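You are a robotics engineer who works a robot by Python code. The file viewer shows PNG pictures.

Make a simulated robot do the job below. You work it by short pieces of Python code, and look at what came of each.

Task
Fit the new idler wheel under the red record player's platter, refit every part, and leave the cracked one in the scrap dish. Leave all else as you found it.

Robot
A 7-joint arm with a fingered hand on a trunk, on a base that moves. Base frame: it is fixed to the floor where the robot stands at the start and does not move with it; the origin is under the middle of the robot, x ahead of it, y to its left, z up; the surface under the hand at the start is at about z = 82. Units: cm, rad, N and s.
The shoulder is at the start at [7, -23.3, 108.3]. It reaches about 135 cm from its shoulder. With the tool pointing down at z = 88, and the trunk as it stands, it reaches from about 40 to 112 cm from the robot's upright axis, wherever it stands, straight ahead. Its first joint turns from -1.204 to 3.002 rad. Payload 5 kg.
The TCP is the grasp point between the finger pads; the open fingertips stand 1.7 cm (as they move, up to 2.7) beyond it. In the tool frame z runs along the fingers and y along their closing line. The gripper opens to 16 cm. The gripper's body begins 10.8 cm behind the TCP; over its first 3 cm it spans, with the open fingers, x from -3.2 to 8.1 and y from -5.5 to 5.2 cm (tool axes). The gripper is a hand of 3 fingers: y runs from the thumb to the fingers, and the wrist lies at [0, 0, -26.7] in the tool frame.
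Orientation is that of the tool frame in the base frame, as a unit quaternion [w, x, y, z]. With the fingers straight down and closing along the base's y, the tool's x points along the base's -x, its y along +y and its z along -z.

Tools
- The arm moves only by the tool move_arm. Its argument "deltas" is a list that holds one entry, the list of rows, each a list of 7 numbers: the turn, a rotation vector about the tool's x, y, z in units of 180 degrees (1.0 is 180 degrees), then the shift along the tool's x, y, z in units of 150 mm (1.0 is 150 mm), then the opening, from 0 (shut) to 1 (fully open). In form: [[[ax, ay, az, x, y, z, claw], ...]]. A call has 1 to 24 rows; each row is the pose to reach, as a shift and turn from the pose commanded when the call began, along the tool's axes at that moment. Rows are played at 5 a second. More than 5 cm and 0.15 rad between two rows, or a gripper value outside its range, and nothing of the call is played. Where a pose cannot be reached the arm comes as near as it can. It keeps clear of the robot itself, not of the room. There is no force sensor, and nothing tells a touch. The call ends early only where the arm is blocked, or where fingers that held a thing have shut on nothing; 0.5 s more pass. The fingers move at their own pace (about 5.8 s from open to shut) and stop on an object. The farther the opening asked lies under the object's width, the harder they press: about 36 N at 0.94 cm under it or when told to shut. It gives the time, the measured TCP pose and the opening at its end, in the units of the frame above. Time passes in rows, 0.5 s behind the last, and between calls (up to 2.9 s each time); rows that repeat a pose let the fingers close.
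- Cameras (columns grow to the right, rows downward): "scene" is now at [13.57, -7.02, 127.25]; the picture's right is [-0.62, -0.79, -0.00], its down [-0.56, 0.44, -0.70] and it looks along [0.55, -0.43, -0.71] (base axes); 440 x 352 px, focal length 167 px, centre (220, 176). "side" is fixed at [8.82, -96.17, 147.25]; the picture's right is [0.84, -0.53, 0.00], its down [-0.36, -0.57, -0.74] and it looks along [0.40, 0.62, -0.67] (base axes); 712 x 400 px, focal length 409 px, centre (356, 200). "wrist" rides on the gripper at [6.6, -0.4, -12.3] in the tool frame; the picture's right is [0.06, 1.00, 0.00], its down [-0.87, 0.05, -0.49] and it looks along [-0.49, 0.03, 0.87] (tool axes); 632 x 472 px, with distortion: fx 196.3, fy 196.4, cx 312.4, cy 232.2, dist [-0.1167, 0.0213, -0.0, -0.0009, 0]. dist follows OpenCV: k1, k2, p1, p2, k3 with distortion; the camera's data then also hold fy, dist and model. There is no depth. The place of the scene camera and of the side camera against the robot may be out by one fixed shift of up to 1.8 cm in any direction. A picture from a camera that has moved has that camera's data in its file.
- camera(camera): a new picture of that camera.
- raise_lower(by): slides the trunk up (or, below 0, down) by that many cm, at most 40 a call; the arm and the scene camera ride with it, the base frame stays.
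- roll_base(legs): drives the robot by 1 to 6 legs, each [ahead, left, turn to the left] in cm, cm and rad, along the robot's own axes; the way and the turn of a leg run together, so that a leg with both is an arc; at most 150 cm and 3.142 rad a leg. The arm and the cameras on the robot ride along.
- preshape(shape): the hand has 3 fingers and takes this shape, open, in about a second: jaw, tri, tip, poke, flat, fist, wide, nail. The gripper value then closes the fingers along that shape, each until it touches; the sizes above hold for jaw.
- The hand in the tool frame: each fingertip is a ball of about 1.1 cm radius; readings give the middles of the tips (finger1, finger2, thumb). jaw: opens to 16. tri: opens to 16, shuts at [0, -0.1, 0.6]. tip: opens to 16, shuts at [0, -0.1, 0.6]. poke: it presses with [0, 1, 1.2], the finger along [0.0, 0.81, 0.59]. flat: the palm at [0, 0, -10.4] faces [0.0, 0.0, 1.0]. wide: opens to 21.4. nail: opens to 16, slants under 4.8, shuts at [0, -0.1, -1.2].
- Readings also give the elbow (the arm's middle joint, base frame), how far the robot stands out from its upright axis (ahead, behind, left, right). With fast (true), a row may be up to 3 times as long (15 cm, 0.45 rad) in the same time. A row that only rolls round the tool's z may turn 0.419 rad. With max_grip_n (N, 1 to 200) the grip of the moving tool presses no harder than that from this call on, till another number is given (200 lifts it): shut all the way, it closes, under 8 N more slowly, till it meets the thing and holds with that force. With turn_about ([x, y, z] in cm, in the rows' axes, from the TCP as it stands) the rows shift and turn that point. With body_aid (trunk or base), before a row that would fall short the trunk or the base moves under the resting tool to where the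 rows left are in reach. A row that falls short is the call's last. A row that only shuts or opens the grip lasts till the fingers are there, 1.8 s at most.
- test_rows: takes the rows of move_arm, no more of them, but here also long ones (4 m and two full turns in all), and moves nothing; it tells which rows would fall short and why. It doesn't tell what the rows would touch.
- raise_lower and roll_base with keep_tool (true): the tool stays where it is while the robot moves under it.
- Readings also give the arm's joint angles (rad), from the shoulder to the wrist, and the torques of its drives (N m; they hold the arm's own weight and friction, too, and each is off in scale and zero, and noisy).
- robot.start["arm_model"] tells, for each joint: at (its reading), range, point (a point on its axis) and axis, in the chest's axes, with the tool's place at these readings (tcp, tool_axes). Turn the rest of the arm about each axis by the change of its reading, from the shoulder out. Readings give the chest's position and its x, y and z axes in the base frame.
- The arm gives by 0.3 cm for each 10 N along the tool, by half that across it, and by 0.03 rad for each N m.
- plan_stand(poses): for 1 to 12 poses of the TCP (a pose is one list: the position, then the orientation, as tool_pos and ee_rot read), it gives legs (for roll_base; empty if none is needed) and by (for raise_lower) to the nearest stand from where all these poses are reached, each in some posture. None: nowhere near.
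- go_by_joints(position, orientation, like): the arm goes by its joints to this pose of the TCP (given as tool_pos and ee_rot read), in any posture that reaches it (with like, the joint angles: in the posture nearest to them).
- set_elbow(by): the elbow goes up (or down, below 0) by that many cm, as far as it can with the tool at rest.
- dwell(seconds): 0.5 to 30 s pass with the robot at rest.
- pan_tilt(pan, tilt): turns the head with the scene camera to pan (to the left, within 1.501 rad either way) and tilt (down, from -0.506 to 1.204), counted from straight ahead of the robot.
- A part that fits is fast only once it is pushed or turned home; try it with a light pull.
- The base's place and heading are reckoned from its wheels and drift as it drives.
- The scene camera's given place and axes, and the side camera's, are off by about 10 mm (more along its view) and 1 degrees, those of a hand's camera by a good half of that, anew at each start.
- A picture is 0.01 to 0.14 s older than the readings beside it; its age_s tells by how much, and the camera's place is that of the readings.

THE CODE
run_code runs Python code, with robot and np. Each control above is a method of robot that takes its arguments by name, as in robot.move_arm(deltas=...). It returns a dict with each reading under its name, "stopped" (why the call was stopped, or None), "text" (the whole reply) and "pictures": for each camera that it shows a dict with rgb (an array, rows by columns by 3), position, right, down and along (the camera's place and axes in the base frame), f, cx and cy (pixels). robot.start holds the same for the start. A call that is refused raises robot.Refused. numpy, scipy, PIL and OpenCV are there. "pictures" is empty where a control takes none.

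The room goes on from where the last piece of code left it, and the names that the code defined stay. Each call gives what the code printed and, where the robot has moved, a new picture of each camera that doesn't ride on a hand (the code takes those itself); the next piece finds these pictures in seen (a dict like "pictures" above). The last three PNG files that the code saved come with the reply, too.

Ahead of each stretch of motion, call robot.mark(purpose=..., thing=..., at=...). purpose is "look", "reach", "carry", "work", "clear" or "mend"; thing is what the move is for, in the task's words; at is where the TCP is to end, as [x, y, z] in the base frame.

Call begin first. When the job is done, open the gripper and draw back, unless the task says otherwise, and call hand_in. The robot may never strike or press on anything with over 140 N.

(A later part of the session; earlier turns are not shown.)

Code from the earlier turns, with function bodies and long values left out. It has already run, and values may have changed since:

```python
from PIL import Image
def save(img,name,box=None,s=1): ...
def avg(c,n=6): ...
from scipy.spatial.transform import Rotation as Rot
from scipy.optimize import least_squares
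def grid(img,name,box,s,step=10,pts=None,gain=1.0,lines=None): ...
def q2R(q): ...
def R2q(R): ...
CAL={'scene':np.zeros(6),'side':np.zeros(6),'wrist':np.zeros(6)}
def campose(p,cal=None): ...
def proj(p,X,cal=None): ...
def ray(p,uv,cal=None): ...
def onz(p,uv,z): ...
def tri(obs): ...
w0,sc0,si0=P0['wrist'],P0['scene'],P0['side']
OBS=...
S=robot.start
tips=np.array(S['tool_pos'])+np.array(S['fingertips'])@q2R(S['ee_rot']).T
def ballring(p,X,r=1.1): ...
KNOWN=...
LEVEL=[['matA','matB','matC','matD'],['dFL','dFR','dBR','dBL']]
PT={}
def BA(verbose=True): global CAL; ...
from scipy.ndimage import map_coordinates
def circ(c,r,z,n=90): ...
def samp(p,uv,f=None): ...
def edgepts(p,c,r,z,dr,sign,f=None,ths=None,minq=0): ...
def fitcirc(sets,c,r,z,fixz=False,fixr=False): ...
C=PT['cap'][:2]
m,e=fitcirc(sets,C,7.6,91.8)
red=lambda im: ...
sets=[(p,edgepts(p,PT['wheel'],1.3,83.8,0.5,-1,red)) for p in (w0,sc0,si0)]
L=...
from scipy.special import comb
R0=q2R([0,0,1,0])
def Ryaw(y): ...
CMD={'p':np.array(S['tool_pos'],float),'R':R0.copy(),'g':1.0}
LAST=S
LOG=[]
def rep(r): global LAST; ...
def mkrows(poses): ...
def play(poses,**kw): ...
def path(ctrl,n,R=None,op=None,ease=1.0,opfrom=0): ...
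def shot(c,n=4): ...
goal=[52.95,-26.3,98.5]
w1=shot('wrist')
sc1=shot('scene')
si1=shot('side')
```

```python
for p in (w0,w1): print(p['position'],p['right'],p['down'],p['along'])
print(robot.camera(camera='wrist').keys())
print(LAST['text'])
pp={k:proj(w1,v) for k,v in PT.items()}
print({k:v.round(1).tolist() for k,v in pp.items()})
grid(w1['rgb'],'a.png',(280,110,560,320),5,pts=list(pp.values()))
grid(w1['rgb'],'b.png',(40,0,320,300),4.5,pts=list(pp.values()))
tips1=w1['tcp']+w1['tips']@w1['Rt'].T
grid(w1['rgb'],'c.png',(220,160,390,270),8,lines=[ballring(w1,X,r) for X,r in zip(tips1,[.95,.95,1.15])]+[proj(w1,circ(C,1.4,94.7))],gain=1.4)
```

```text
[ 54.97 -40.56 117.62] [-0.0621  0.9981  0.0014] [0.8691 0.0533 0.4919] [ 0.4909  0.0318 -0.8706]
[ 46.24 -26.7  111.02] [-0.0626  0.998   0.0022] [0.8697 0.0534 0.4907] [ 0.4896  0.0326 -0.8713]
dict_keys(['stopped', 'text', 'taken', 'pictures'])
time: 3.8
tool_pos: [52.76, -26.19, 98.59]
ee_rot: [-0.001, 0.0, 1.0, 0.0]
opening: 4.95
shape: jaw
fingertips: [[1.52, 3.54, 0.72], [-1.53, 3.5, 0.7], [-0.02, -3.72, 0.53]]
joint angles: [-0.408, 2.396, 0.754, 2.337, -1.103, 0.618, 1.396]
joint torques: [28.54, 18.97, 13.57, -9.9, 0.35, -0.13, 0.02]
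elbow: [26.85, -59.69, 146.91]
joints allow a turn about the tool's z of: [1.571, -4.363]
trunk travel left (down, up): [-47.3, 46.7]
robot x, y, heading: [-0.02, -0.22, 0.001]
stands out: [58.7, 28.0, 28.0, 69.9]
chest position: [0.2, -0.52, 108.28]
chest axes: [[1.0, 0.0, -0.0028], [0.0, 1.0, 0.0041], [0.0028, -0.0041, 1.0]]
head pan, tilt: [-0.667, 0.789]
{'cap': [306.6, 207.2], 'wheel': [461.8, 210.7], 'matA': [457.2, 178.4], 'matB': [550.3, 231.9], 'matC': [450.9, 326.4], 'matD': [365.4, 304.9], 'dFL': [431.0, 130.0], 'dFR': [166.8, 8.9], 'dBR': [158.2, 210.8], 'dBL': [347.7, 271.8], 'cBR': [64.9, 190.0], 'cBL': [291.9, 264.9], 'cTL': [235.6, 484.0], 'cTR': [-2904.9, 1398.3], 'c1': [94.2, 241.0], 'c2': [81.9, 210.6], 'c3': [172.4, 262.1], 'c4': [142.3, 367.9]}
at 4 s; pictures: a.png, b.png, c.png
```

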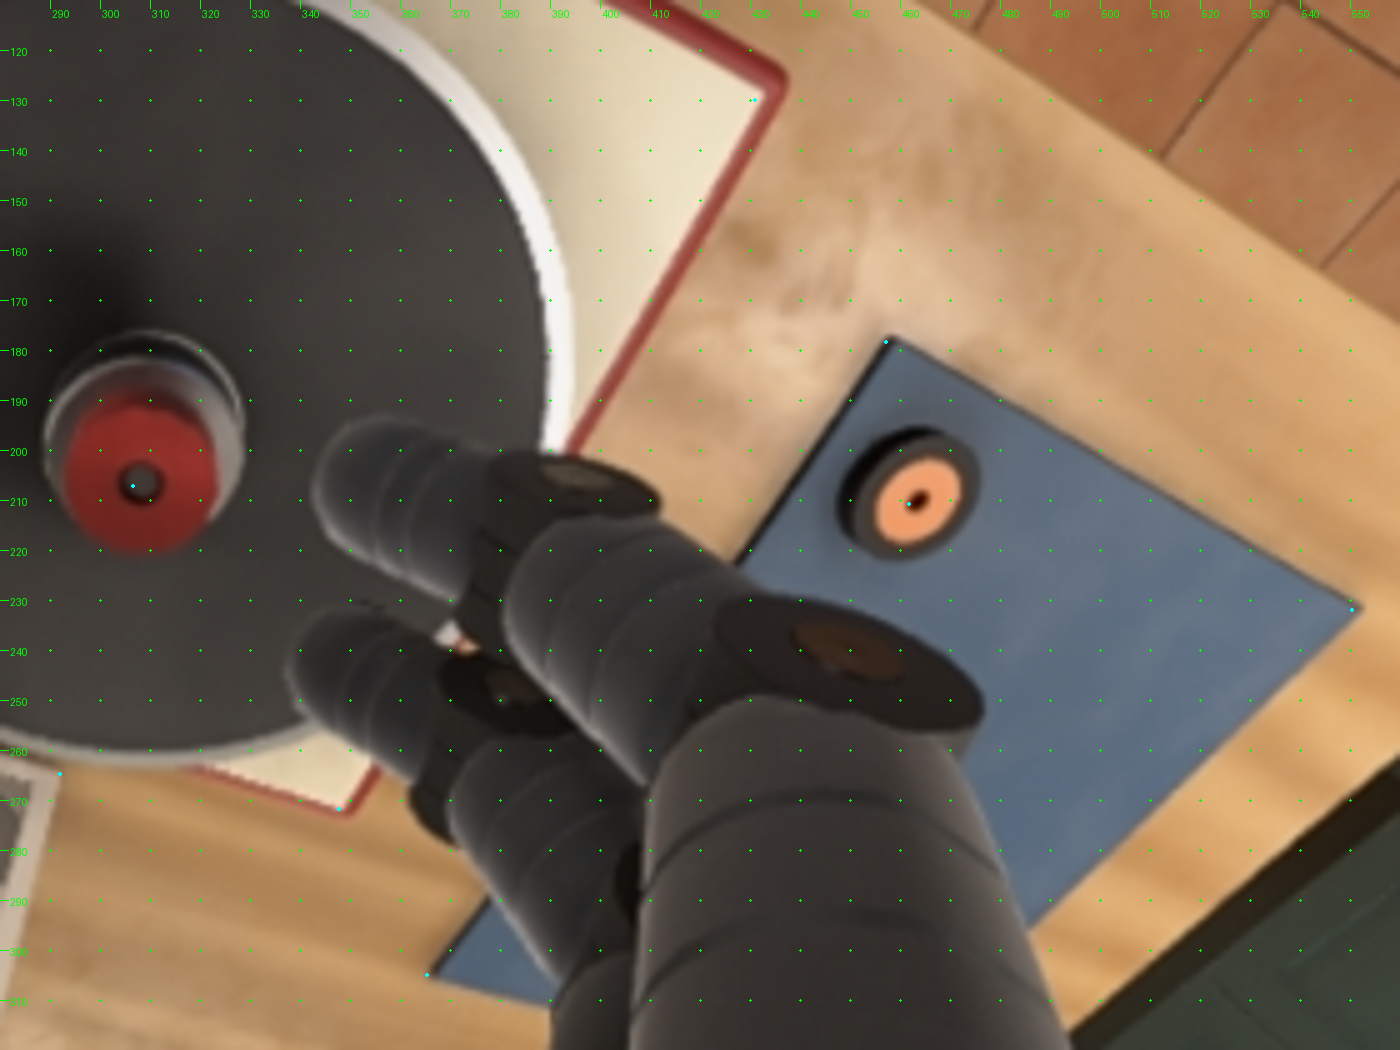

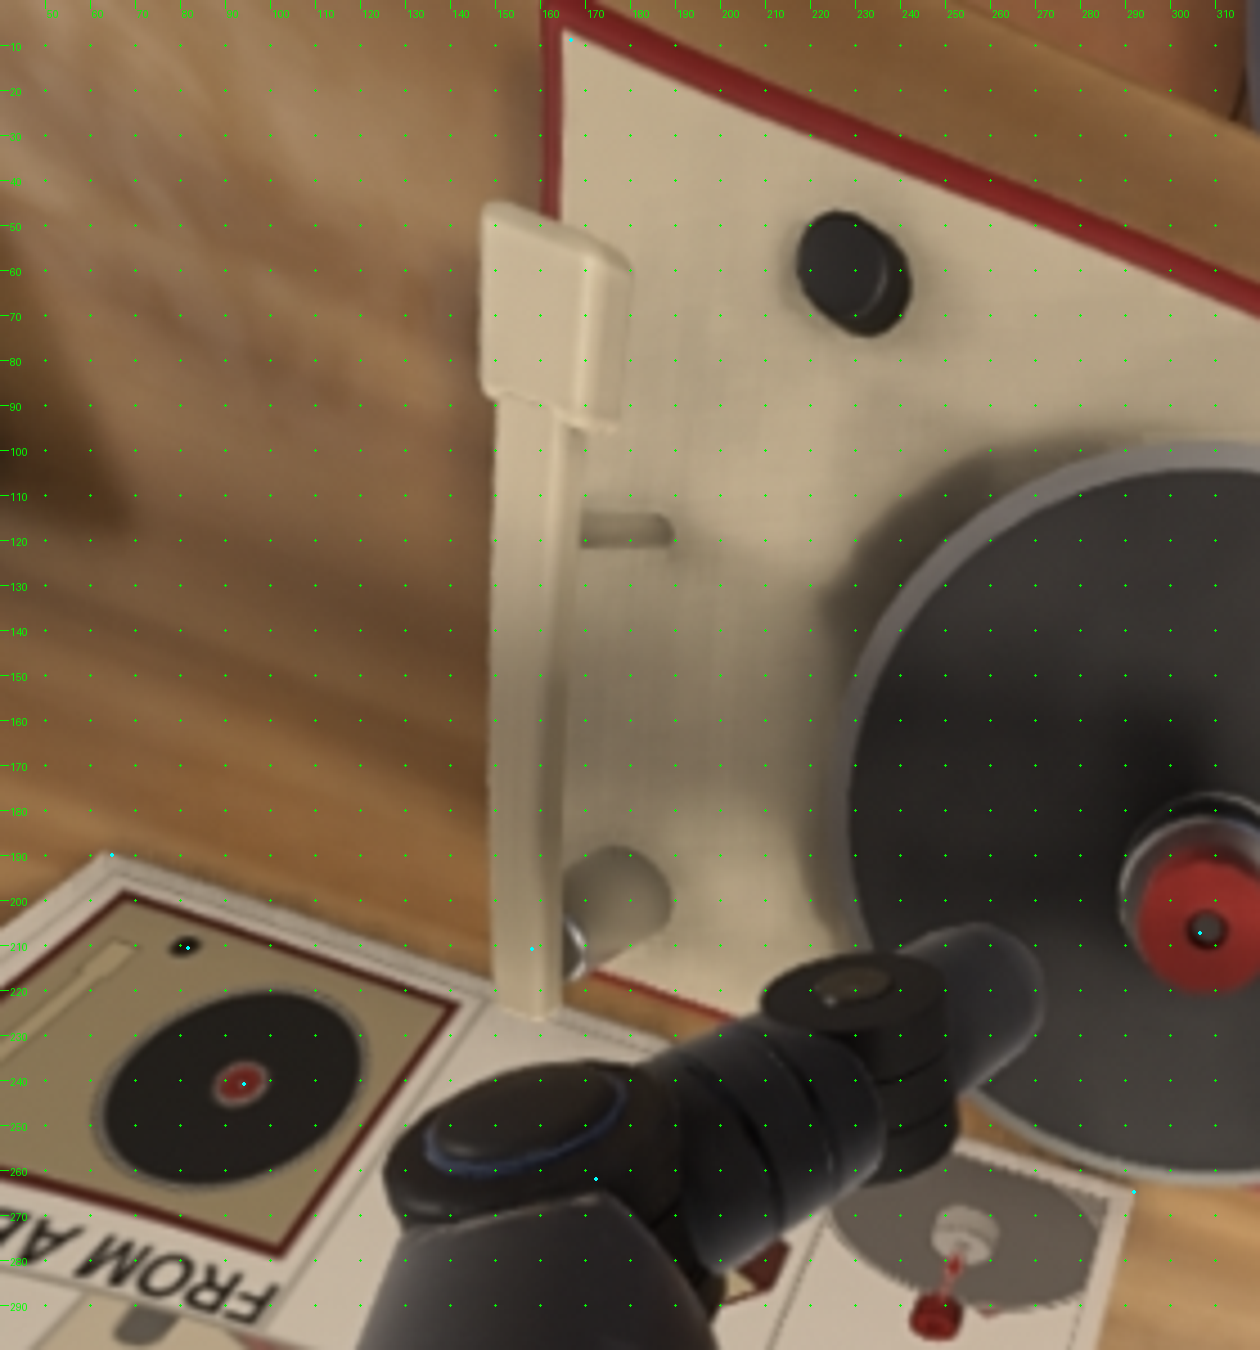

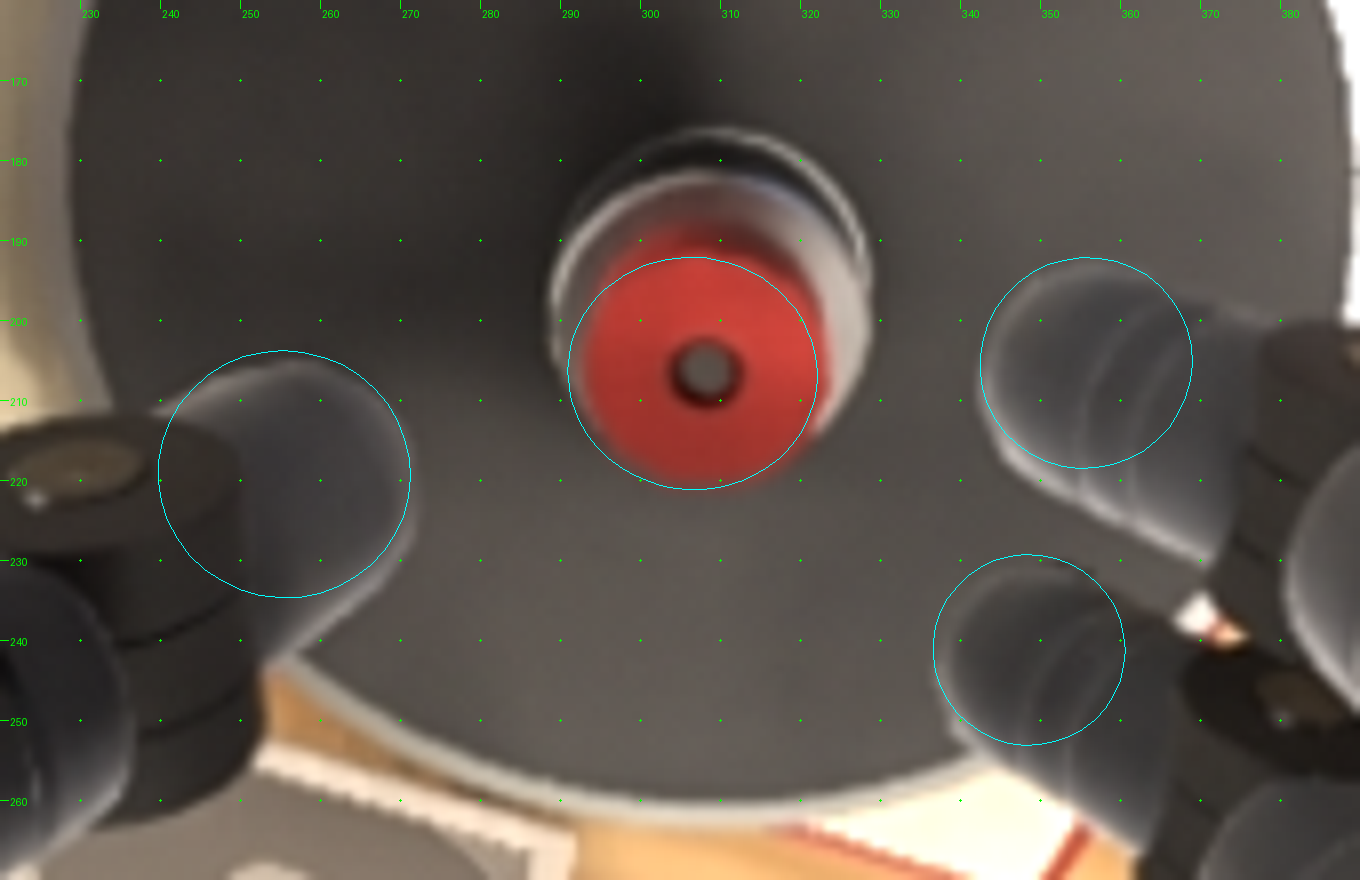

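```python
MT=np.array([6.6,-0.4,-12.3])
w0['tcp']=np.array(S['tool_pos']);w0['Rt']=q2R(S['ee_rot']);w0['tips']=np.array(S['fingertips']);w0['cmd']=w0['tcp'].copy();w0['cmdR']=R0
def rawR(p):
    R=np.array([p['right'],p['down'],p['along']]).T
    U,_,V=np.linalg.svd(R); return U@V
MR=Rot.from_matrix([p['Rt'].T@rawR(p) for p in (w0,w1)]).mean().as_matrix()
def campose(p,cal=None):
    c=(cal or CAL); k=c[p['cam']]
    if '_R' not in p: p['_R']=rawR(p)
    R=p['_R']; t=np.array(p['position'],float)
    if p.get('id') in c:
        d=c[p['id']]; t=t+d[:3]; R=Rot.from_rotvec(d[3:]).as_matrix()@R
    return t+R@k[:3], R@Rot.from_rotvec(k[3:]).as_matrix()
def toolpose(p,cal=None):
    c=(cal or CAL); R=rawR(p) if '_R' not in p else p['_R']; t=np.array(p['position'],float)
    if p.get('id') in c:
        d=c[p['id']]; t=t+d[:3]; R=Rot.from_rotvec(d[3:]).as_matrix()@R
    Rt=R@MR.T; return t-Rt@MT,Rt
WP={}
def addw(p,name): p['id']=name; WP[name]=p; CAL[name]=np.zeros(6)
addw(w0,'w0');addw(w1,'w1')
TIPOBS=[(p,w0,i%3,uv,s) for i,(p,X,uv,s) in enumerate(KNOWN)]
TIPOBS+=[(w1,w1,0,(355.3,206.5),1.5),(w1,w1,1,(349,243),1.5),(w1,w1,2,(256,220.6),1.5)]
def BA(verbose=True):
    global CAL
    names=list(OBS); cams=list(CAL)
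    x0=np.r_[np.concatenate([CAL[c] for c in cams]),np.concatenate([PT[n] if n in PT else tri([(o[0],o[1]) for o in OBS[n]]) for n in names])]
    def unpack(x):
        return {c:x[6*i:6*i+6] for i,c in enumerate(cams)},{n:x[6*len(cams)+3*i:6*len(cams)+3*i+3] for i,n in enumerate(names)}
    G={}
    for n in names:
        for o in OBS[n]: G.setdefault(id(o[0]),[o[0],[],[],[]]); g=G[id(o[0])]; g[1].append(n);g[2].append(o[1]);g[3].append(o[2] if len(o)>2 else .4)
    def res(x):
        cal,pt=unpack(x); r=[]
        for p,ns,uv,sg in G.values():
            r+=list(((proj(p,np.array([pt[n] for n in ns]),cal)-np.array(uv))/np.array(sg)[:,None]).ravel())
        for p,w,i,uv,s in TIPOBS:
            t,R=toolpose(w,cal); r+=list((proj(p,t+R@w['tips'][i],cal)-uv)/s)
        for c in cams:
            s=(0.5,0.01) if c=='wrist' else (0.1,0.002) if c in WP else (1.3,0.017)
            r+=list(cal[c][:3]/s[0])+list(cal[c][3:]/s[1])
            if c in WP: r+=list((toolpose(WP[c],cal)[0]-WP[c]['tcp'])/0.1)
        for L in LEVEL:
            z=np.array([pt[n][2] for n in L]); r+=list((z-z.mean())/0.02)
        return np.array(r)
    s=least_squares(res,x0,loss='soft_l1',f_scale=1.5,x_scale='jac')
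    cal,pt=unpack(s.x); CAL=cal; PT.update(pt)
    cov=np.linalg.inv(s.jac.T@s.jac); sd=np.sqrt(np.diag(cov)); sc,sp=unpack(sd)
    for c in cams: print(c,cal[c].round(4),sc[c].round(3), *( (toolpose(WP[c])[0].round(2),WP[c]['tcp'],WP[c]['cmd'].round(2)) if c in WP else ()))
    if verbose:
        for n in names: print(n,pt[n].round(2),sp[n].round(2),[(proj(o[0],pt[n])-o[1]).round(1).tolist() for o in OBS[n]])
        print([(proj(p,toolpose(w)[0]+toolpose(w)[1]@w['tips'][i])-uv).round(1).tolist() for p,w,i,uv,s_ in TIPOBS])
for n,uv in {'cap':(308.1,206.5),'wheel':(463.5,210.1),'matA':(458.7,177.2),'matB':(552.8,231.4),'matD':(365.5,305.1),'dFL':(433.3,128.6),'dBL':(349,271.7),'dFR':(164.7,6.5),'cBR':(63.6,189),'cBL':(292.3,264.5),'c1':(93.5,240.7),'c2':(81.1,210)}.items(): OBS[n].append((w1,uv))
BA()
```

```text
scene [ 0.13   -0.0985  1.5786 -0.0181  0.0137  0.0013] [0.305 0.272 0.31  0.004 0.005 0.004]
side [ 0.4182  0.6842  0.5592  0.007  -0.0011 -0.0045] [0.415 0.312 0.471 0.003 0.004 0.004]
wrist [ 0.4847  0.0793  0.0464 -0.0006 -0.0058 -0.0101] [0.075 0.073 0.088 0.004 0.003 0.004]
w0 [-0.0872  0.1203  0.099   0.0005  0.0011  0.0007] [0.07  0.083 0.067 0.002 0.002 0.002] [ 61.47 -40.03 105.41] [ 61.46 -39.93 105.44] [ 61.46 -39.93 105.44]
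w1 [ 0.0011  0.0503 -0.0895  0.     -0.0008  0.    ] [0.068 0.071 0.066 0.002 0.002 0.001] [ 52.83 -26.24  98.62] [ 52.76 -26.19  98.59] [ 52.95 -26.3   98.5 ]
cap [ 52.89 -26.23  94.65] [0.09 0.09 0.13] [[0.1, 0.1], [-0.2, 0.1], [-0.0, -0.0], [-0.1, -0.1]]
wheel [55.85 -1.54 83.75] [0.17 0.23 0.21] [[0.0, -0.0], [-0.0, -0.0], [-0.1, 0.0], [-0.0, 0.0]]
matA [51.1  -3.67 82.61] [0.16 0.22 0.21] [[-0.0, -0.2], [0.0, 0.0], [0.2, 0.1], [0.1, 0.2]]
matB [58.74 20.98 82.61] [0.26 0.4  0.21] [[0.1, -0.1], [0.0, 0.1], [-0.1, -0.2], [-0.2, 0.1]]
matC [87.28 12.31 82.61] [0.4  0.39 0.21] [[-0.0, -0.1], [-0.0, 0.0]]
matD [ 79.44 -12.54  82.61] [0.28 0.2  0.21] [[0.2, -0.1], [0.3, 0.1], [0.3, -0.1]]
dFL [ 45.27 -13.19  88.1 ] [0.12 0.16 0.16] [[-0.0, 0.2], [-0.1, -0.0], [-0.3, 0.1], [-0.1, -0.1]]
dFR [ 36.88 -40.25  88.1 ] [0.14 0.14 0.16] [[0.1, -0.2], [0.4, 0.0], [0.1, -0.1]]
dBR [ 57.3  -46.65  88.1 ] [0.13 0.12 0.16] [[-0.0, 0.1], [-0.1, 0.0]]
dBL [ 65.66 -19.44  88.09] [0.17 0.13 0.16] [[-0.0, -0.2], [-0.2, -0.2], [-0.1, 0.0]]
cBR [ 56.95 -68.81  82.5 ] [0.2  0.23 0.21] [[-0.4, 0.3], [0.1, 0.2], [-0.7, 0.1], [0.1, 0.2]]
cBL [ 69.44 -28.5   82.53] [0.17 0.12 0.22] [[-0.0, -0.1], [0.1, 0.0], [0.0, 0.1]]
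cTL [ 83.65 -32.92 108.65] [0.25 0.16 0.14] [[-0.1, 0.1], [-0.2, 0.1], [-0.1, 0.0]]
cTR [ 71.27 -73.18 108.7 ] [0.28 0.26 0.18] [[0.0, 0.0], [0.0, -0.0]]
c1 [ 63.06 -59.82  88.42] [0.17 0.18 0.18] [[0.1, -0.1], [0.0, 0.0], [0.2, -0.1], [0.0, -0.0]]
c2 [ 59.57 -64.16  84.91] [0.18 0.2  0.2 ] [[0.1, -0.1], [-0.1, 0.0], [0.1, 0.0], [-0.0, 0.1]]
c3 [ 66.47 -47.46  87.74] [0.16 0.14 0.19] [[0.1, -0.1], [0.1, -0.1], [0.1, 0.0]]
c4 [ 74.44 -46.78 100.38] [0.18 0.14 0.15] [[0.0, -0.1], [-0.0, -0.0], [0.1, -0.1]]
[[-0.4, 1.0], [-0.8, -0.2], [-0.3, -0.1], [0.4, -0.1], [0.4, -0.3], [-0.0, 0.5], [0.3, 0.3], [0.1, 0.3], [0.1, -0.7], [2.0, -0.1], [1.0, -0.5], [0.0, -0.3]]
at 4 s; pictures: none, as the robot has not moved
```

```python
def hold(n,op=None,after=None):
    p,R,g=(CMD['p'],CMD['R'],CMD['g']) if after is None else after[-1]
    return [(p,R,g if op is None else op/16)]*n
robot.mark(purpose='reach',thing='red cap on the platter spindle',at=[52.97,-26.5,94.8])
a=path([[52.97,-26.5,94.8]],6,op=3.8)
play(a+hold(1,0,a),max_grip_n=28)
w2=shot('wrist');sc2=shot('scene');si2=shot('side')
grid(w2['rgb'],'a.png',(220,160,390,280),8,gain=1.4)
grid(sc2['rgb'],'b.png',(155,115,225,185),14,gain=1.3)
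grid(si2['rgb'],'c.png',(315,95,395,175),12,gain=1.3)
```

```text
t 6.5 stopped None pos [52.89, -26.46, 94.92] err [-0.08  0.04  0.12] rot err [0.004 0.    0.   ] open 1.94 tips [[1.5, 2.03, 0.59], [-1.54, 2.04, 0.6], [0.0, -1.89, 0.41]]
  q [-0.459, 2.389, 0.73, 2.361, -1.068, 0.541, 1.414] tau [30.63, 18.98, 13.52, -9.22, -0.27, -0.06, 0.01] chest [0.22, -0.52, 108.28]
at 7 s; pictures: scene, side, a.png, b.png, c.png
```

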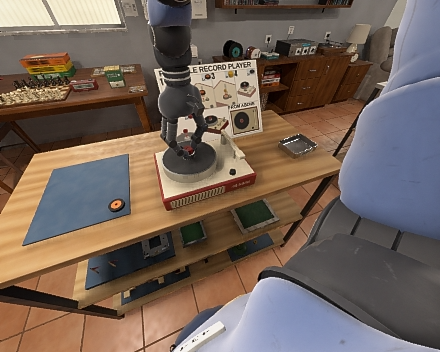

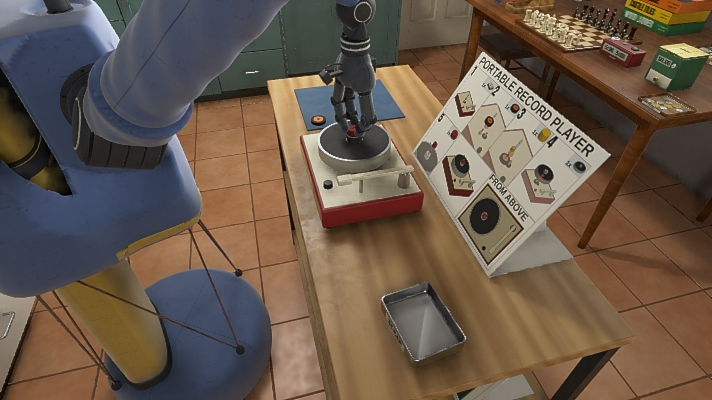

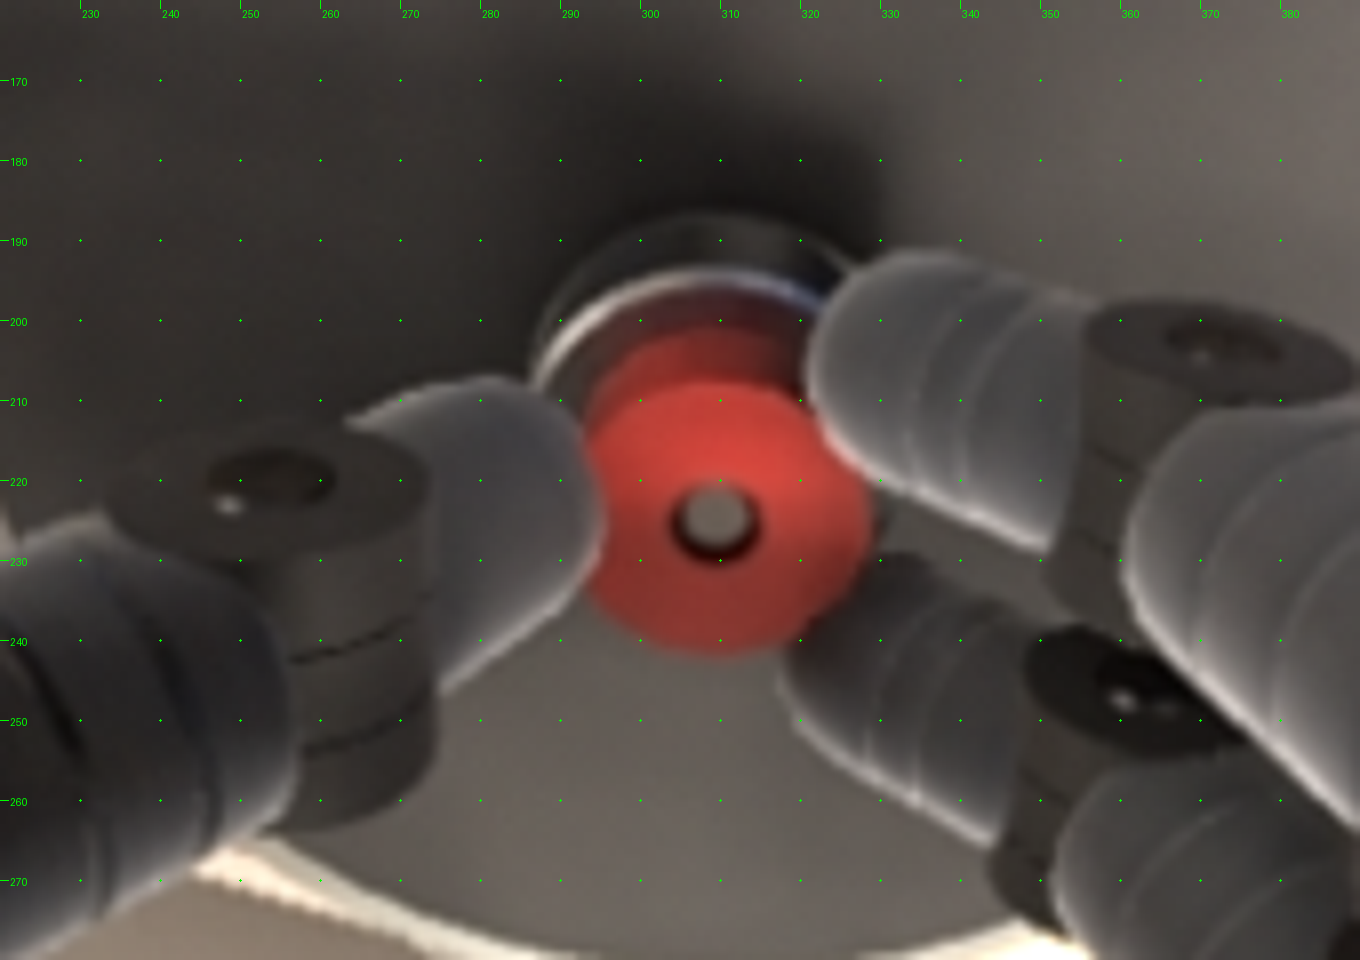

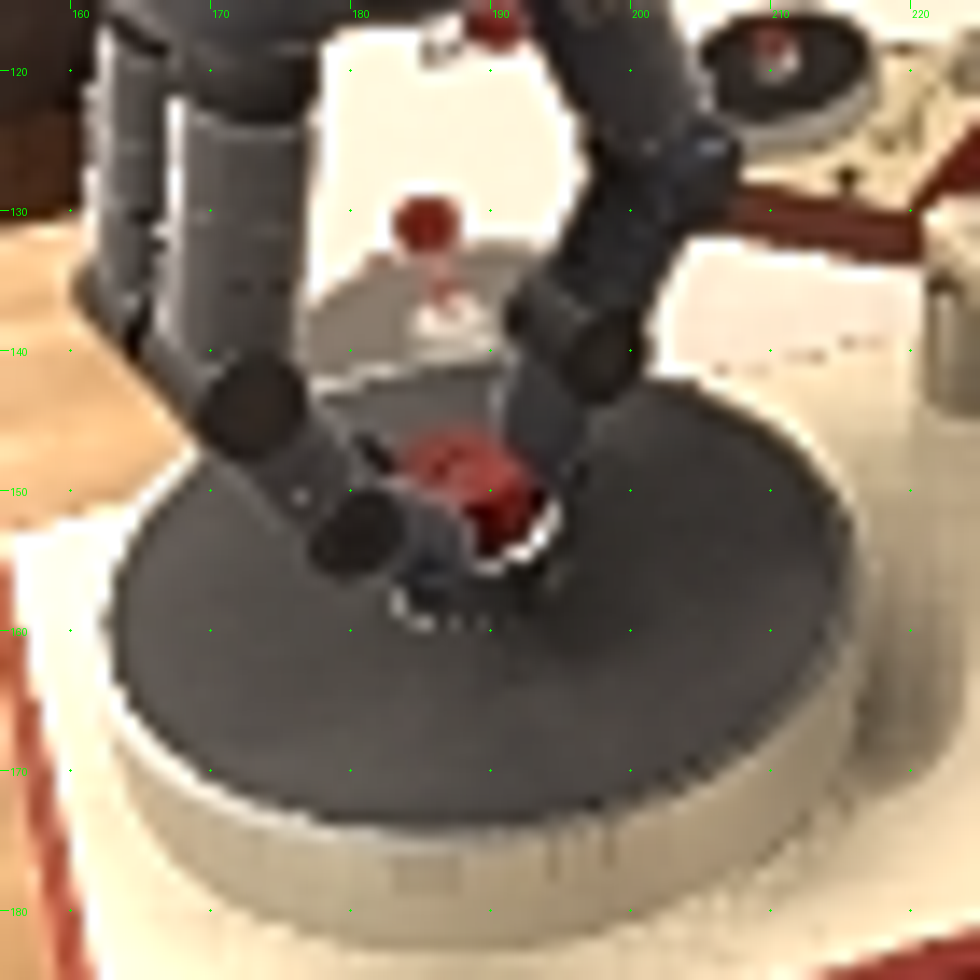

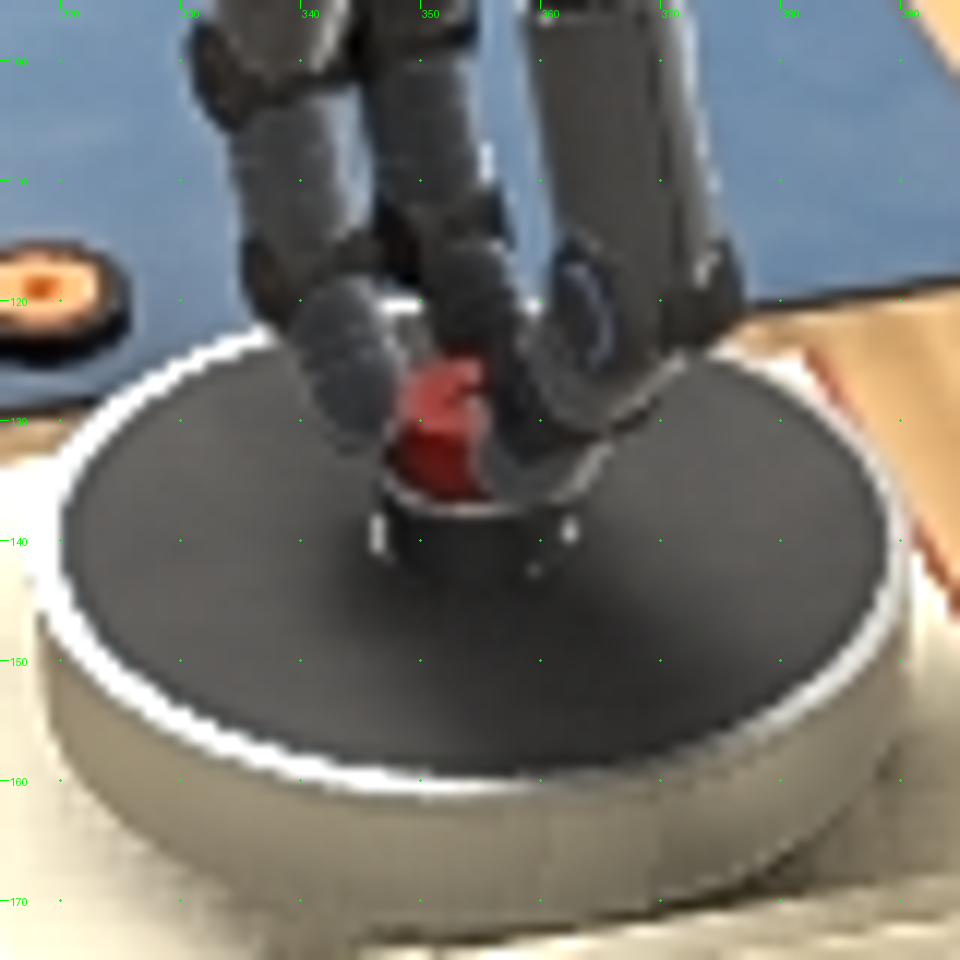

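```python
def lum(im): return im@np.array([.299,.587,.114])
def lineedges(p,A,B,nrm,dr=0.45,n=50,sign=-1,minq=25,check=True):
    im=np.asarray(p['rgb'],float); g=lum(im); out=[]
    t,Rc=campose(p)
    for a in np.linspace(0.03,0.97,n):
        X=A+(B-A)*a; rs=np.linspace(-dr,dr,41)
        xc=(X-t)@Rc
        if xc[2]<=0 or np.hypot(xc[0],xc[1])/xc[2]>1.9: continue
        uv=proj(p,X+np.outer(rs,nrm))
        if uv.min()<2 or uv[:,0].max()>im.shape[1]-2 or uv[:,1].max()>im.shape[0]-2: continue
        co=[uv[:,1]-.5,uv[:,0]-.5]
        v=map_coordinates(g,co,order=1); d=np.convolve(np.gradient(v)*sign,np.ones(3)/3,'same'); i=np.argmax(d)
        if d[i]<=0 or i<4 or i>36: continue
        lo=i;hi=i
        while lo>0 and d[lo-1]>0.3*d[i]: lo-=1
        while hi<40 and d[hi+1]>0.3*d[i]: hi+=1
        if abs(v[hi]-v[lo])<minq: continue
        w=d[lo:hi+1]; r0=(rs[lo:hi+1]*w).sum()/w.sum()
        if check:
            u2=proj(p,X+np.outer([r0-0.35,r0+0.22],nrm)); c=np.array([map_coordinates(im[...,k],[u2[:,1]-.5,u2[:,0]-.5],order=1,mode='nearest') for k in range(3)]).T
            if not(c[1,0]>1.45*c[1,1] and c[0,0]<1.3*c[0,1] and c[0,1]>60): continue
        out.append(proj(p,X+r0*nrm))
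    return np.array(out).reshape(-1,2)
DK=['dFL','dFR','dBR','dBL']
def deckedges(p,D=None):
    D=np.array([PT[k] for k in DK]) if D is None else D; c=D.mean(0); E=[]
    for i in range(4):
        A,B=D[i],D[(i+1)%4]; n=np.cross(B-A,[0,0,1]); n/=np.linalg.norm(n)
        if n@(A-c)<0: n=-n
        E.append((A,n,lineedges(p,A,B,n)))
    return E
def locate(p,name,D=None,quiet=False):
    p['id']=name; LOC[name]=np.zeros(6)
    for it in range(2):
        E=deckedges(p,D)
        def res(x):
            LOC[name]=x; r=[]; t,_=campose(p)
            for A,n,uv in E:
                if len(uv): X=onz(p,uv,A[2]); r+=list(((X-A)@n)*196/np.linalg.norm(X-t,axis=1)/0.5)
            return np.r_[r,x[:3]/0.15,x[3:]/0.002]
        s=least_squares(res,LOC[name],loss='cauchy',x_scale=[.1]*3+[.002]*3); LOC[name]=s.x
    if not quiet: print(name,'d',s.x.round(4),[len(e[2]) for e in E],'rms px',(np.sqrt(np.mean(s.fun[:-6]**2))*.5).round(2),'tool',toolpose(p)[0].round(2),'read',p['tcp'],'cmd',p['cmd'].round(2))
LOC={}
def _pert(p,c):
    if '_R' not in p: p['_R']=rawR(p)
    R=p['_R']; t=np.array(p['position'],float); i=p.get('id')
    d=c[i] if i in c else LOC.get(i)
    if d is not None: t=t+d[:3]; R=Rot.from_rotvec(d[3:]).as_matrix()@R
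    return t,R
def campose(p,cal=None):
    c=(cal or CAL); k=c[p['cam']]; t,R=_pert(p,c)
    return t+R@k[:3], R@Rot.from_rotvec(k[3:]).as_matrix()
def toolpose(p,cal=None):
    t,R=_pert(p,cal or CAL); Rt=R@MR.T; return t-Rt@MT,Rt
# deck rectangle from w0,w1
def rect(x):
    u=np.array([np.cos(x[2]),np.sin(x[2]),0]);v=np.array([-u[1],u[0],0]);c=np.array([x[0],x[1],x[5]])
    return np.array([c-u*x[3]+v*x[4],c-u*x[3]-v*x[4],c+u*x[3]-v*x[4],c+u*x[3]+v*x[4]]),[-u,-v,u,v]
EE=[(p,deckedges(p)) for p in (w0,w1)]
def res(x):
    D,N=rect(x); r=[]
    for p,E in EE:
        for i,(A,n,uv) in enumerate(E):
            if len(uv): r+=list((onz(p,uv,x[5])-D[i])@N[i])
    return np.array(r)
s=least_squares(res,[51.3,-29.9,-0.3,10.7,14.2,88.1],loss='cauchy',f_scale=0.05);print(s.x,np.std(s.fun),len(s.fun))
DECK=rect(s.x)[0]; DX=s.x; print(DECK)
redf=lambda im: im[...,0]
for p,n in ((dict(w0),'l0'),(dict(w1),'l1'),(w2,'w2')):
    locate(p,n,DECK)
    uv=edgepts(p,C,8.2,91.7,0.35,1,minq=20); print(' platter',fitcirc([(p,uv)],C,8.2,91.7,fixz=True))
    uv=edgepts(p,PT['cap'],0.42,94.65,0.2,1,redf,minq=20); print(' hole',fitcirc([(p,uv)],C,.42,94.65,fixz=True))
    uv=edgepts(p,PT['cap'],1.4,94.65,0.2,-1,redf,minq=20); print(' cap',fitcirc([(p,uv)],C,1.4,94.65,fixz=True))
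```

```text
[ 51.29893362 -29.88327484  -0.30033972  10.72187484  14.23114434  88.02972455] 0.013579353774268998 230
[[ 45.26722143 -13.11716267  88.02972455]
 [ 36.84680326 -40.30536663  88.02972455]
 [ 57.33064582 -46.64938701  88.02972455]
 [ 65.75106399 -19.46118305  88.02972455]]
l0 d [-0.1066  0.1105  0.0923  0.0009  0.0004  0.0007] [27, 39, 47, 20] rms px 0.08 tool [ 61.45 -40.04 105.41] read [ 61.46 -39.93 105.44] cmd [ 61.46 -39.93 105.44]
 platter (array([ 52.924, -26.256,   8.26 ,  91.7  ]), 0.058)
 hole (array([ 52.949, -26.276,   0.487,  94.65 ]), 0.061)
 cap (array([ 52.933, -26.201,   1.398,  94.65 ]), 0.08)
l1 d [ 0.0069 -0.0064 -0.0734  0.0017 -0.0003 -0.0001] [50, 7, 17, 24] rms px 0.11 tool [ 52.83 -26.28  98.64] read [ 52.76 -26.19  98.59] cmd [ 52.95 -26.3   98.5 ]
 platter (array([ 52.921, -26.233,   8.276,  91.7  ]), 0.077)
 hole (array([ 52.926, -26.235,   0.424,  94.65 ]), 0.05)
 cap (array([ 52.923, -26.246,   1.39 ,  94.65 ]), 0.239)
w2 d [-0.0158  0.0688 -0.1381  0.001   0.0004 -0.0012] [41, 2, 9, 21] rms px 0.12 tool [ 52.9  -26.43  94.88] read [ 52.89 -26.46  94.92] cmd [ 52.97 -26.5   94.8 ]
 platter (array([ 52.912, -26.238,   8.27 ,  91.7  ]), 0.063)
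 hole (array([ 52.905, -26.199,   0.424,  94.65 ]), 0.072)
 cap (array([ 52.909, -26.199,   1.385,  94.65 ]), 0.137)
at 7 s; pictures: none, as the robot has not moved
```

```python
SP=np.array([52.92,-26.24])
robot.mark(purpose='work',thing='red cap: pull it off the spindle',at=[52.97,-26.5,98.0])
play(path([[52.97,-26.5,98.0]],8))
w3=shot('wrist');sc3=shot('scene');si3=shot('side')
locate(w3,'w3',DECK)
grid(w3['rgb'],'a.png',(220,160,390,280),8,gain=1.4)
grid(sc3['rgb'],'b.png',(155,115,225,185),12,gain=1.3)
grid(si3['rgb'],'c.png',(315,95,395,175),10,gain=1.3)
```

```text
t 8.2 stopped stopped in row 7: the held thing left the tool; the commanded pose is now the measured one pos [53.01, -26.37, 97.9] err [ 0.04  0.13 -0.1 ] rot err [0.004 0.    0.   ] open 0.27 tips [[1.58, 1.0, 0.61], [-1.51, 1.01, 0.58], [0.01, -1.17, 0.33]]
  q [-0.421, 2.391, 0.75, 2.34, -1.101, 0.602, 1.396] tau [28.69, 19.99, 13.51, -9.54, 0.08, -0.1, -0.04] chest [0.21, -0.52, 108.25]
time: 8.2
tool_pos: [53.01, -26.37, 97.9]
ee_rot: [0.0, 0.0, 1.0, 0.002]
opening: 0.27
shape: jaw
fingertips: [[1.58, 1.0, 0.61], [-1.51, 1.01, 0.58], [0.01, -1.17, 0.33]]
joint angles: [-0.421, 2.391, 0.75, 2.34, -1.101, 0.602, 1.396]
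joint torques: [28.69, 19.99, 13.51, -9.54, 0.08, -0.1, -0.04]
elbow: [27.05, -59.85, 146.45]
joints allow a turn about the tool's z of: [1.571, -4.363]
trunk travel left (down, up): [-47.3, 46.7]
robot x, y, heading: [-0.02, -0.22, 0.001]
stands out: [58.8, 28.0, 28.0, 70.1]
chest position: [0.21, -0.52, 108.25]
chest axes: [[1.0, 0.0, -0.003], [0.0, 1.0, 0.0042], [0.003, -0.0042, 1.0]]
head pan, tilt: [-0.667, 0.789]
stopped in row 7: the held thing left the tool; the commanded pose is now the measured one
w3 d [-0.0057  0.0006 -0.1078  0.0011  0.0003  0.0005] [48, 6, 14, 22] rms px 0.27 tool [ 52.91 -26.44  97.82] read [ 53.01 -26.37  97.9 ] cmd [ 52.97 -26.5   98.  ]
at 8 s; pictures: scene, side, a.png, b.png, c.png
```

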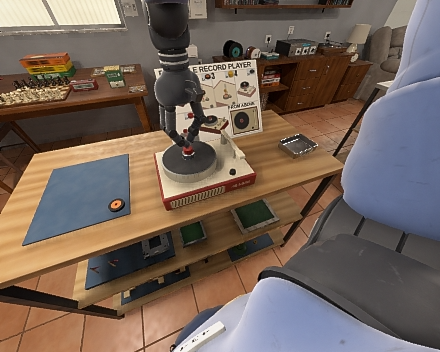

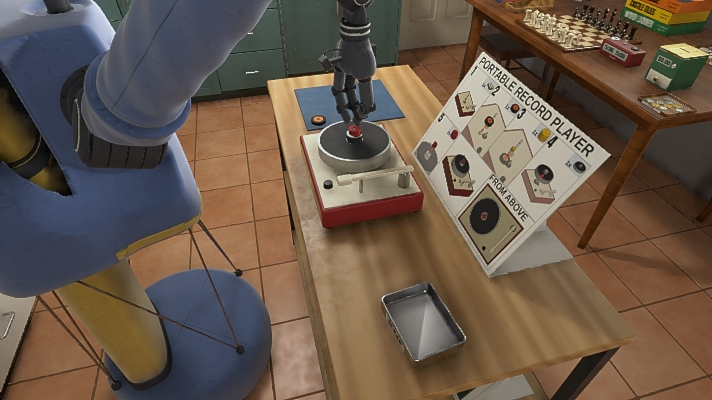

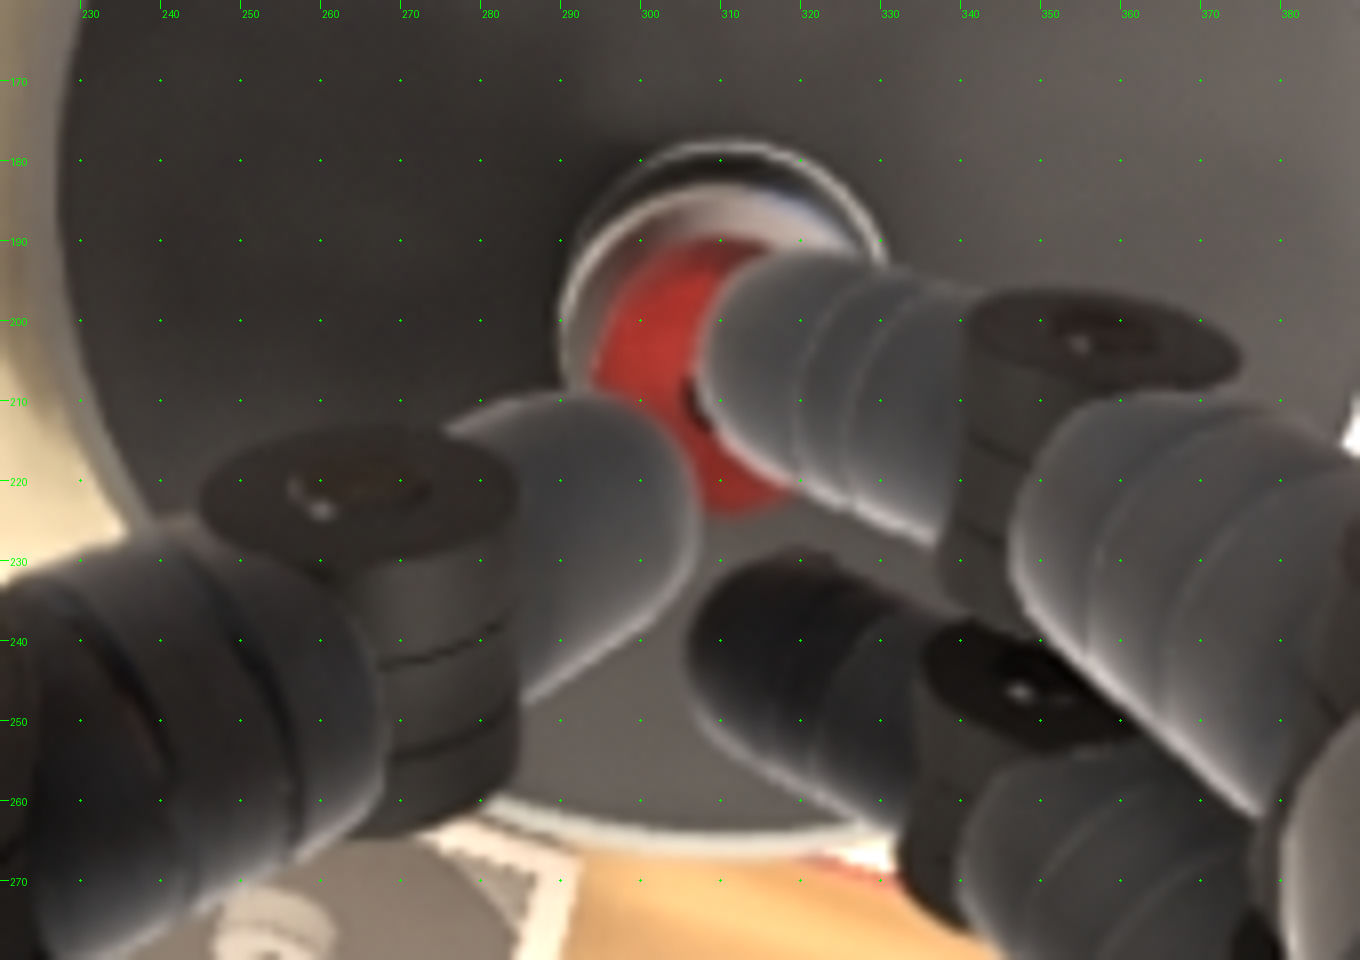

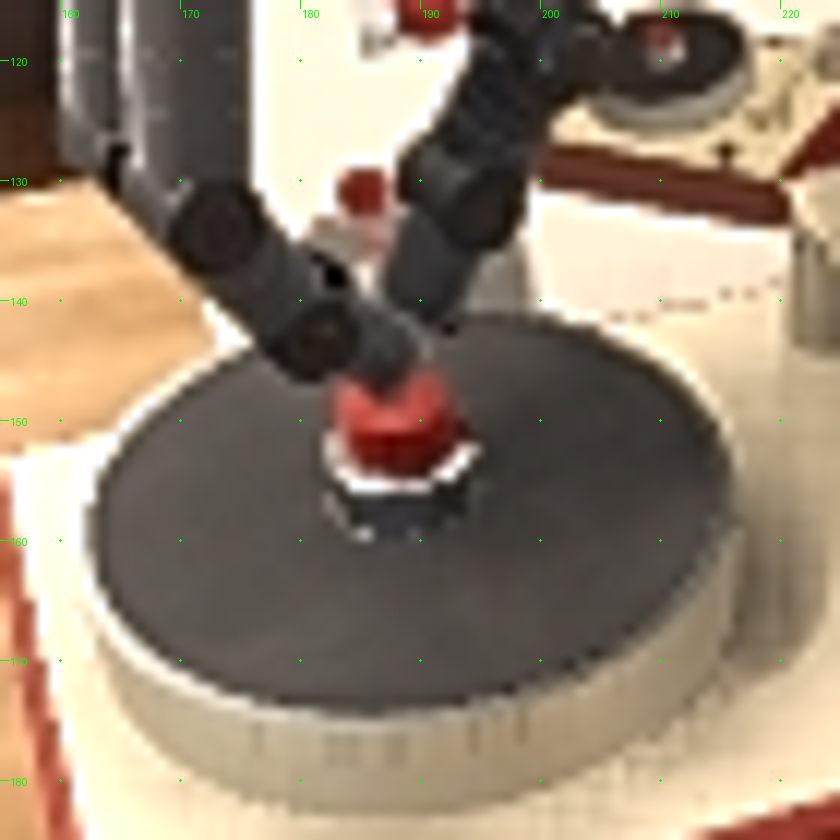

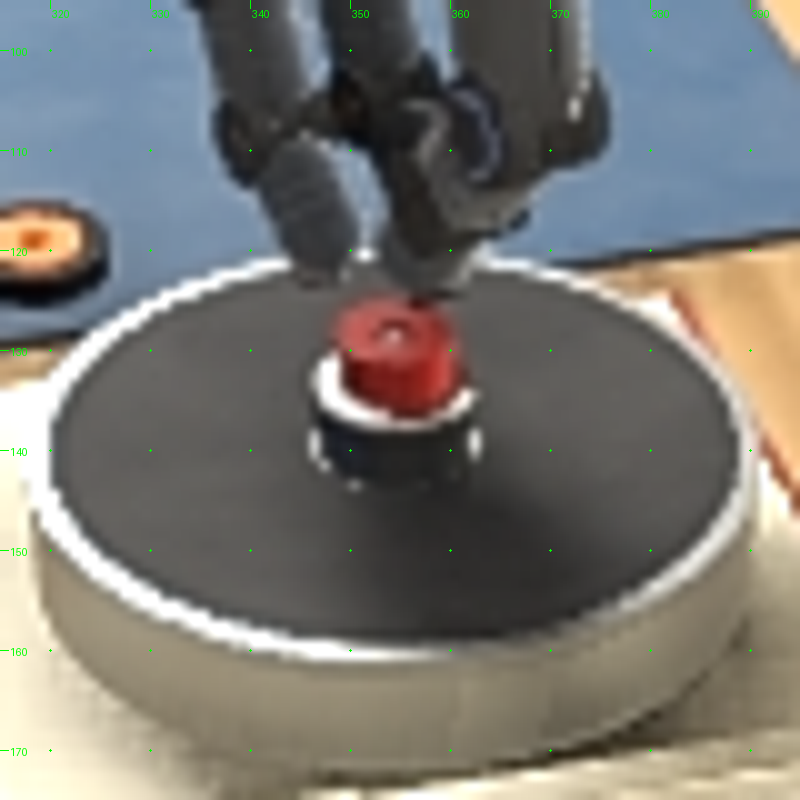

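```python
CMD['p']=np.array(LAST['tool_pos']);CMD['R']=q2R(LAST['ee_rot'])
def onx(p,uv,x):
    t,d=ray(p,uv); return t+d[0]*(x-t[0])/d[0,0]
print('cap top edge',onx(w2,(310,207.5),52.91-1.39),'cap bottom',onx(w2,(310,201),52.91-1.39),'hub edge',onx(w2,(310,193.5),52.91-1.9),'hub base',onx(w2,(310,186.5),52.91-1.97))
t,R=toolpose(w2); T2=t+w2['tips']@R.T; print(T2)
L=[circ(SP,1.39,94.65),circ(SP,1.39,93.3),circ(SP,1.9,93.3)]
def multi(items,name):
    ims=[]
    for a in items:
        grid(a[0],'_t.png',*a[1:3],**(a[3] if len(a)>3 else {})); ims.append(Image.open('_t.png').copy())
    W=sum(i.width for i in ims);H=max(i.height for i in ims);o=Image.new('RGB',(W,H));x=0
    for i in ims:o.paste(i,(x,0));x+=i.width
    o.save(name)
rr=[1,1,1.15]
multi([(sc2['rgb'],(170,130,205,165),20,dict(gain=1.6,lines=[ballring(sc2,X,r) for X,r in zip(T2,rr)]+[proj(sc2,l) for l in L])),
(si2['rgb'],(337,112,372,147),20,dict(gain=1.6,lines=[ballring(si2,X,r) for X,r in zip(T2,rr)]+[proj(si2,l) for l in L]))],'a.png')
multi([(p['rgb'],(337,112,372,147),20,dict(lines=[proj(p,l) for l in L])) for p in (si1,si3)],'b.png')
multi([(w3['rgb'][::-1,::-1],(632-300,472-345,632-190,472-245),7,dict(step=0)),(w3['rgb'][::-1,::-1],(632-120,472-400,632-10,472-290),7,dict(step=0))],'c.png')
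```

```text
cap top edge [ 51.52       -26.25236199  94.63977073] cap bottom [ 51.52       -26.2713482   93.37420746] hub edge [ 51.01       -26.30697687  93.16438705] hub base [ 50.94      -26.3351097  91.5889825]
[[ 51.39699293 -24.39523255  94.29579009]
 [ 54.43696617 -24.38164403  94.28244666]
 [ 52.90175244 -28.31414757  94.45889699]]
at 8 s; pictures: b.png, _t.png, c.png
```

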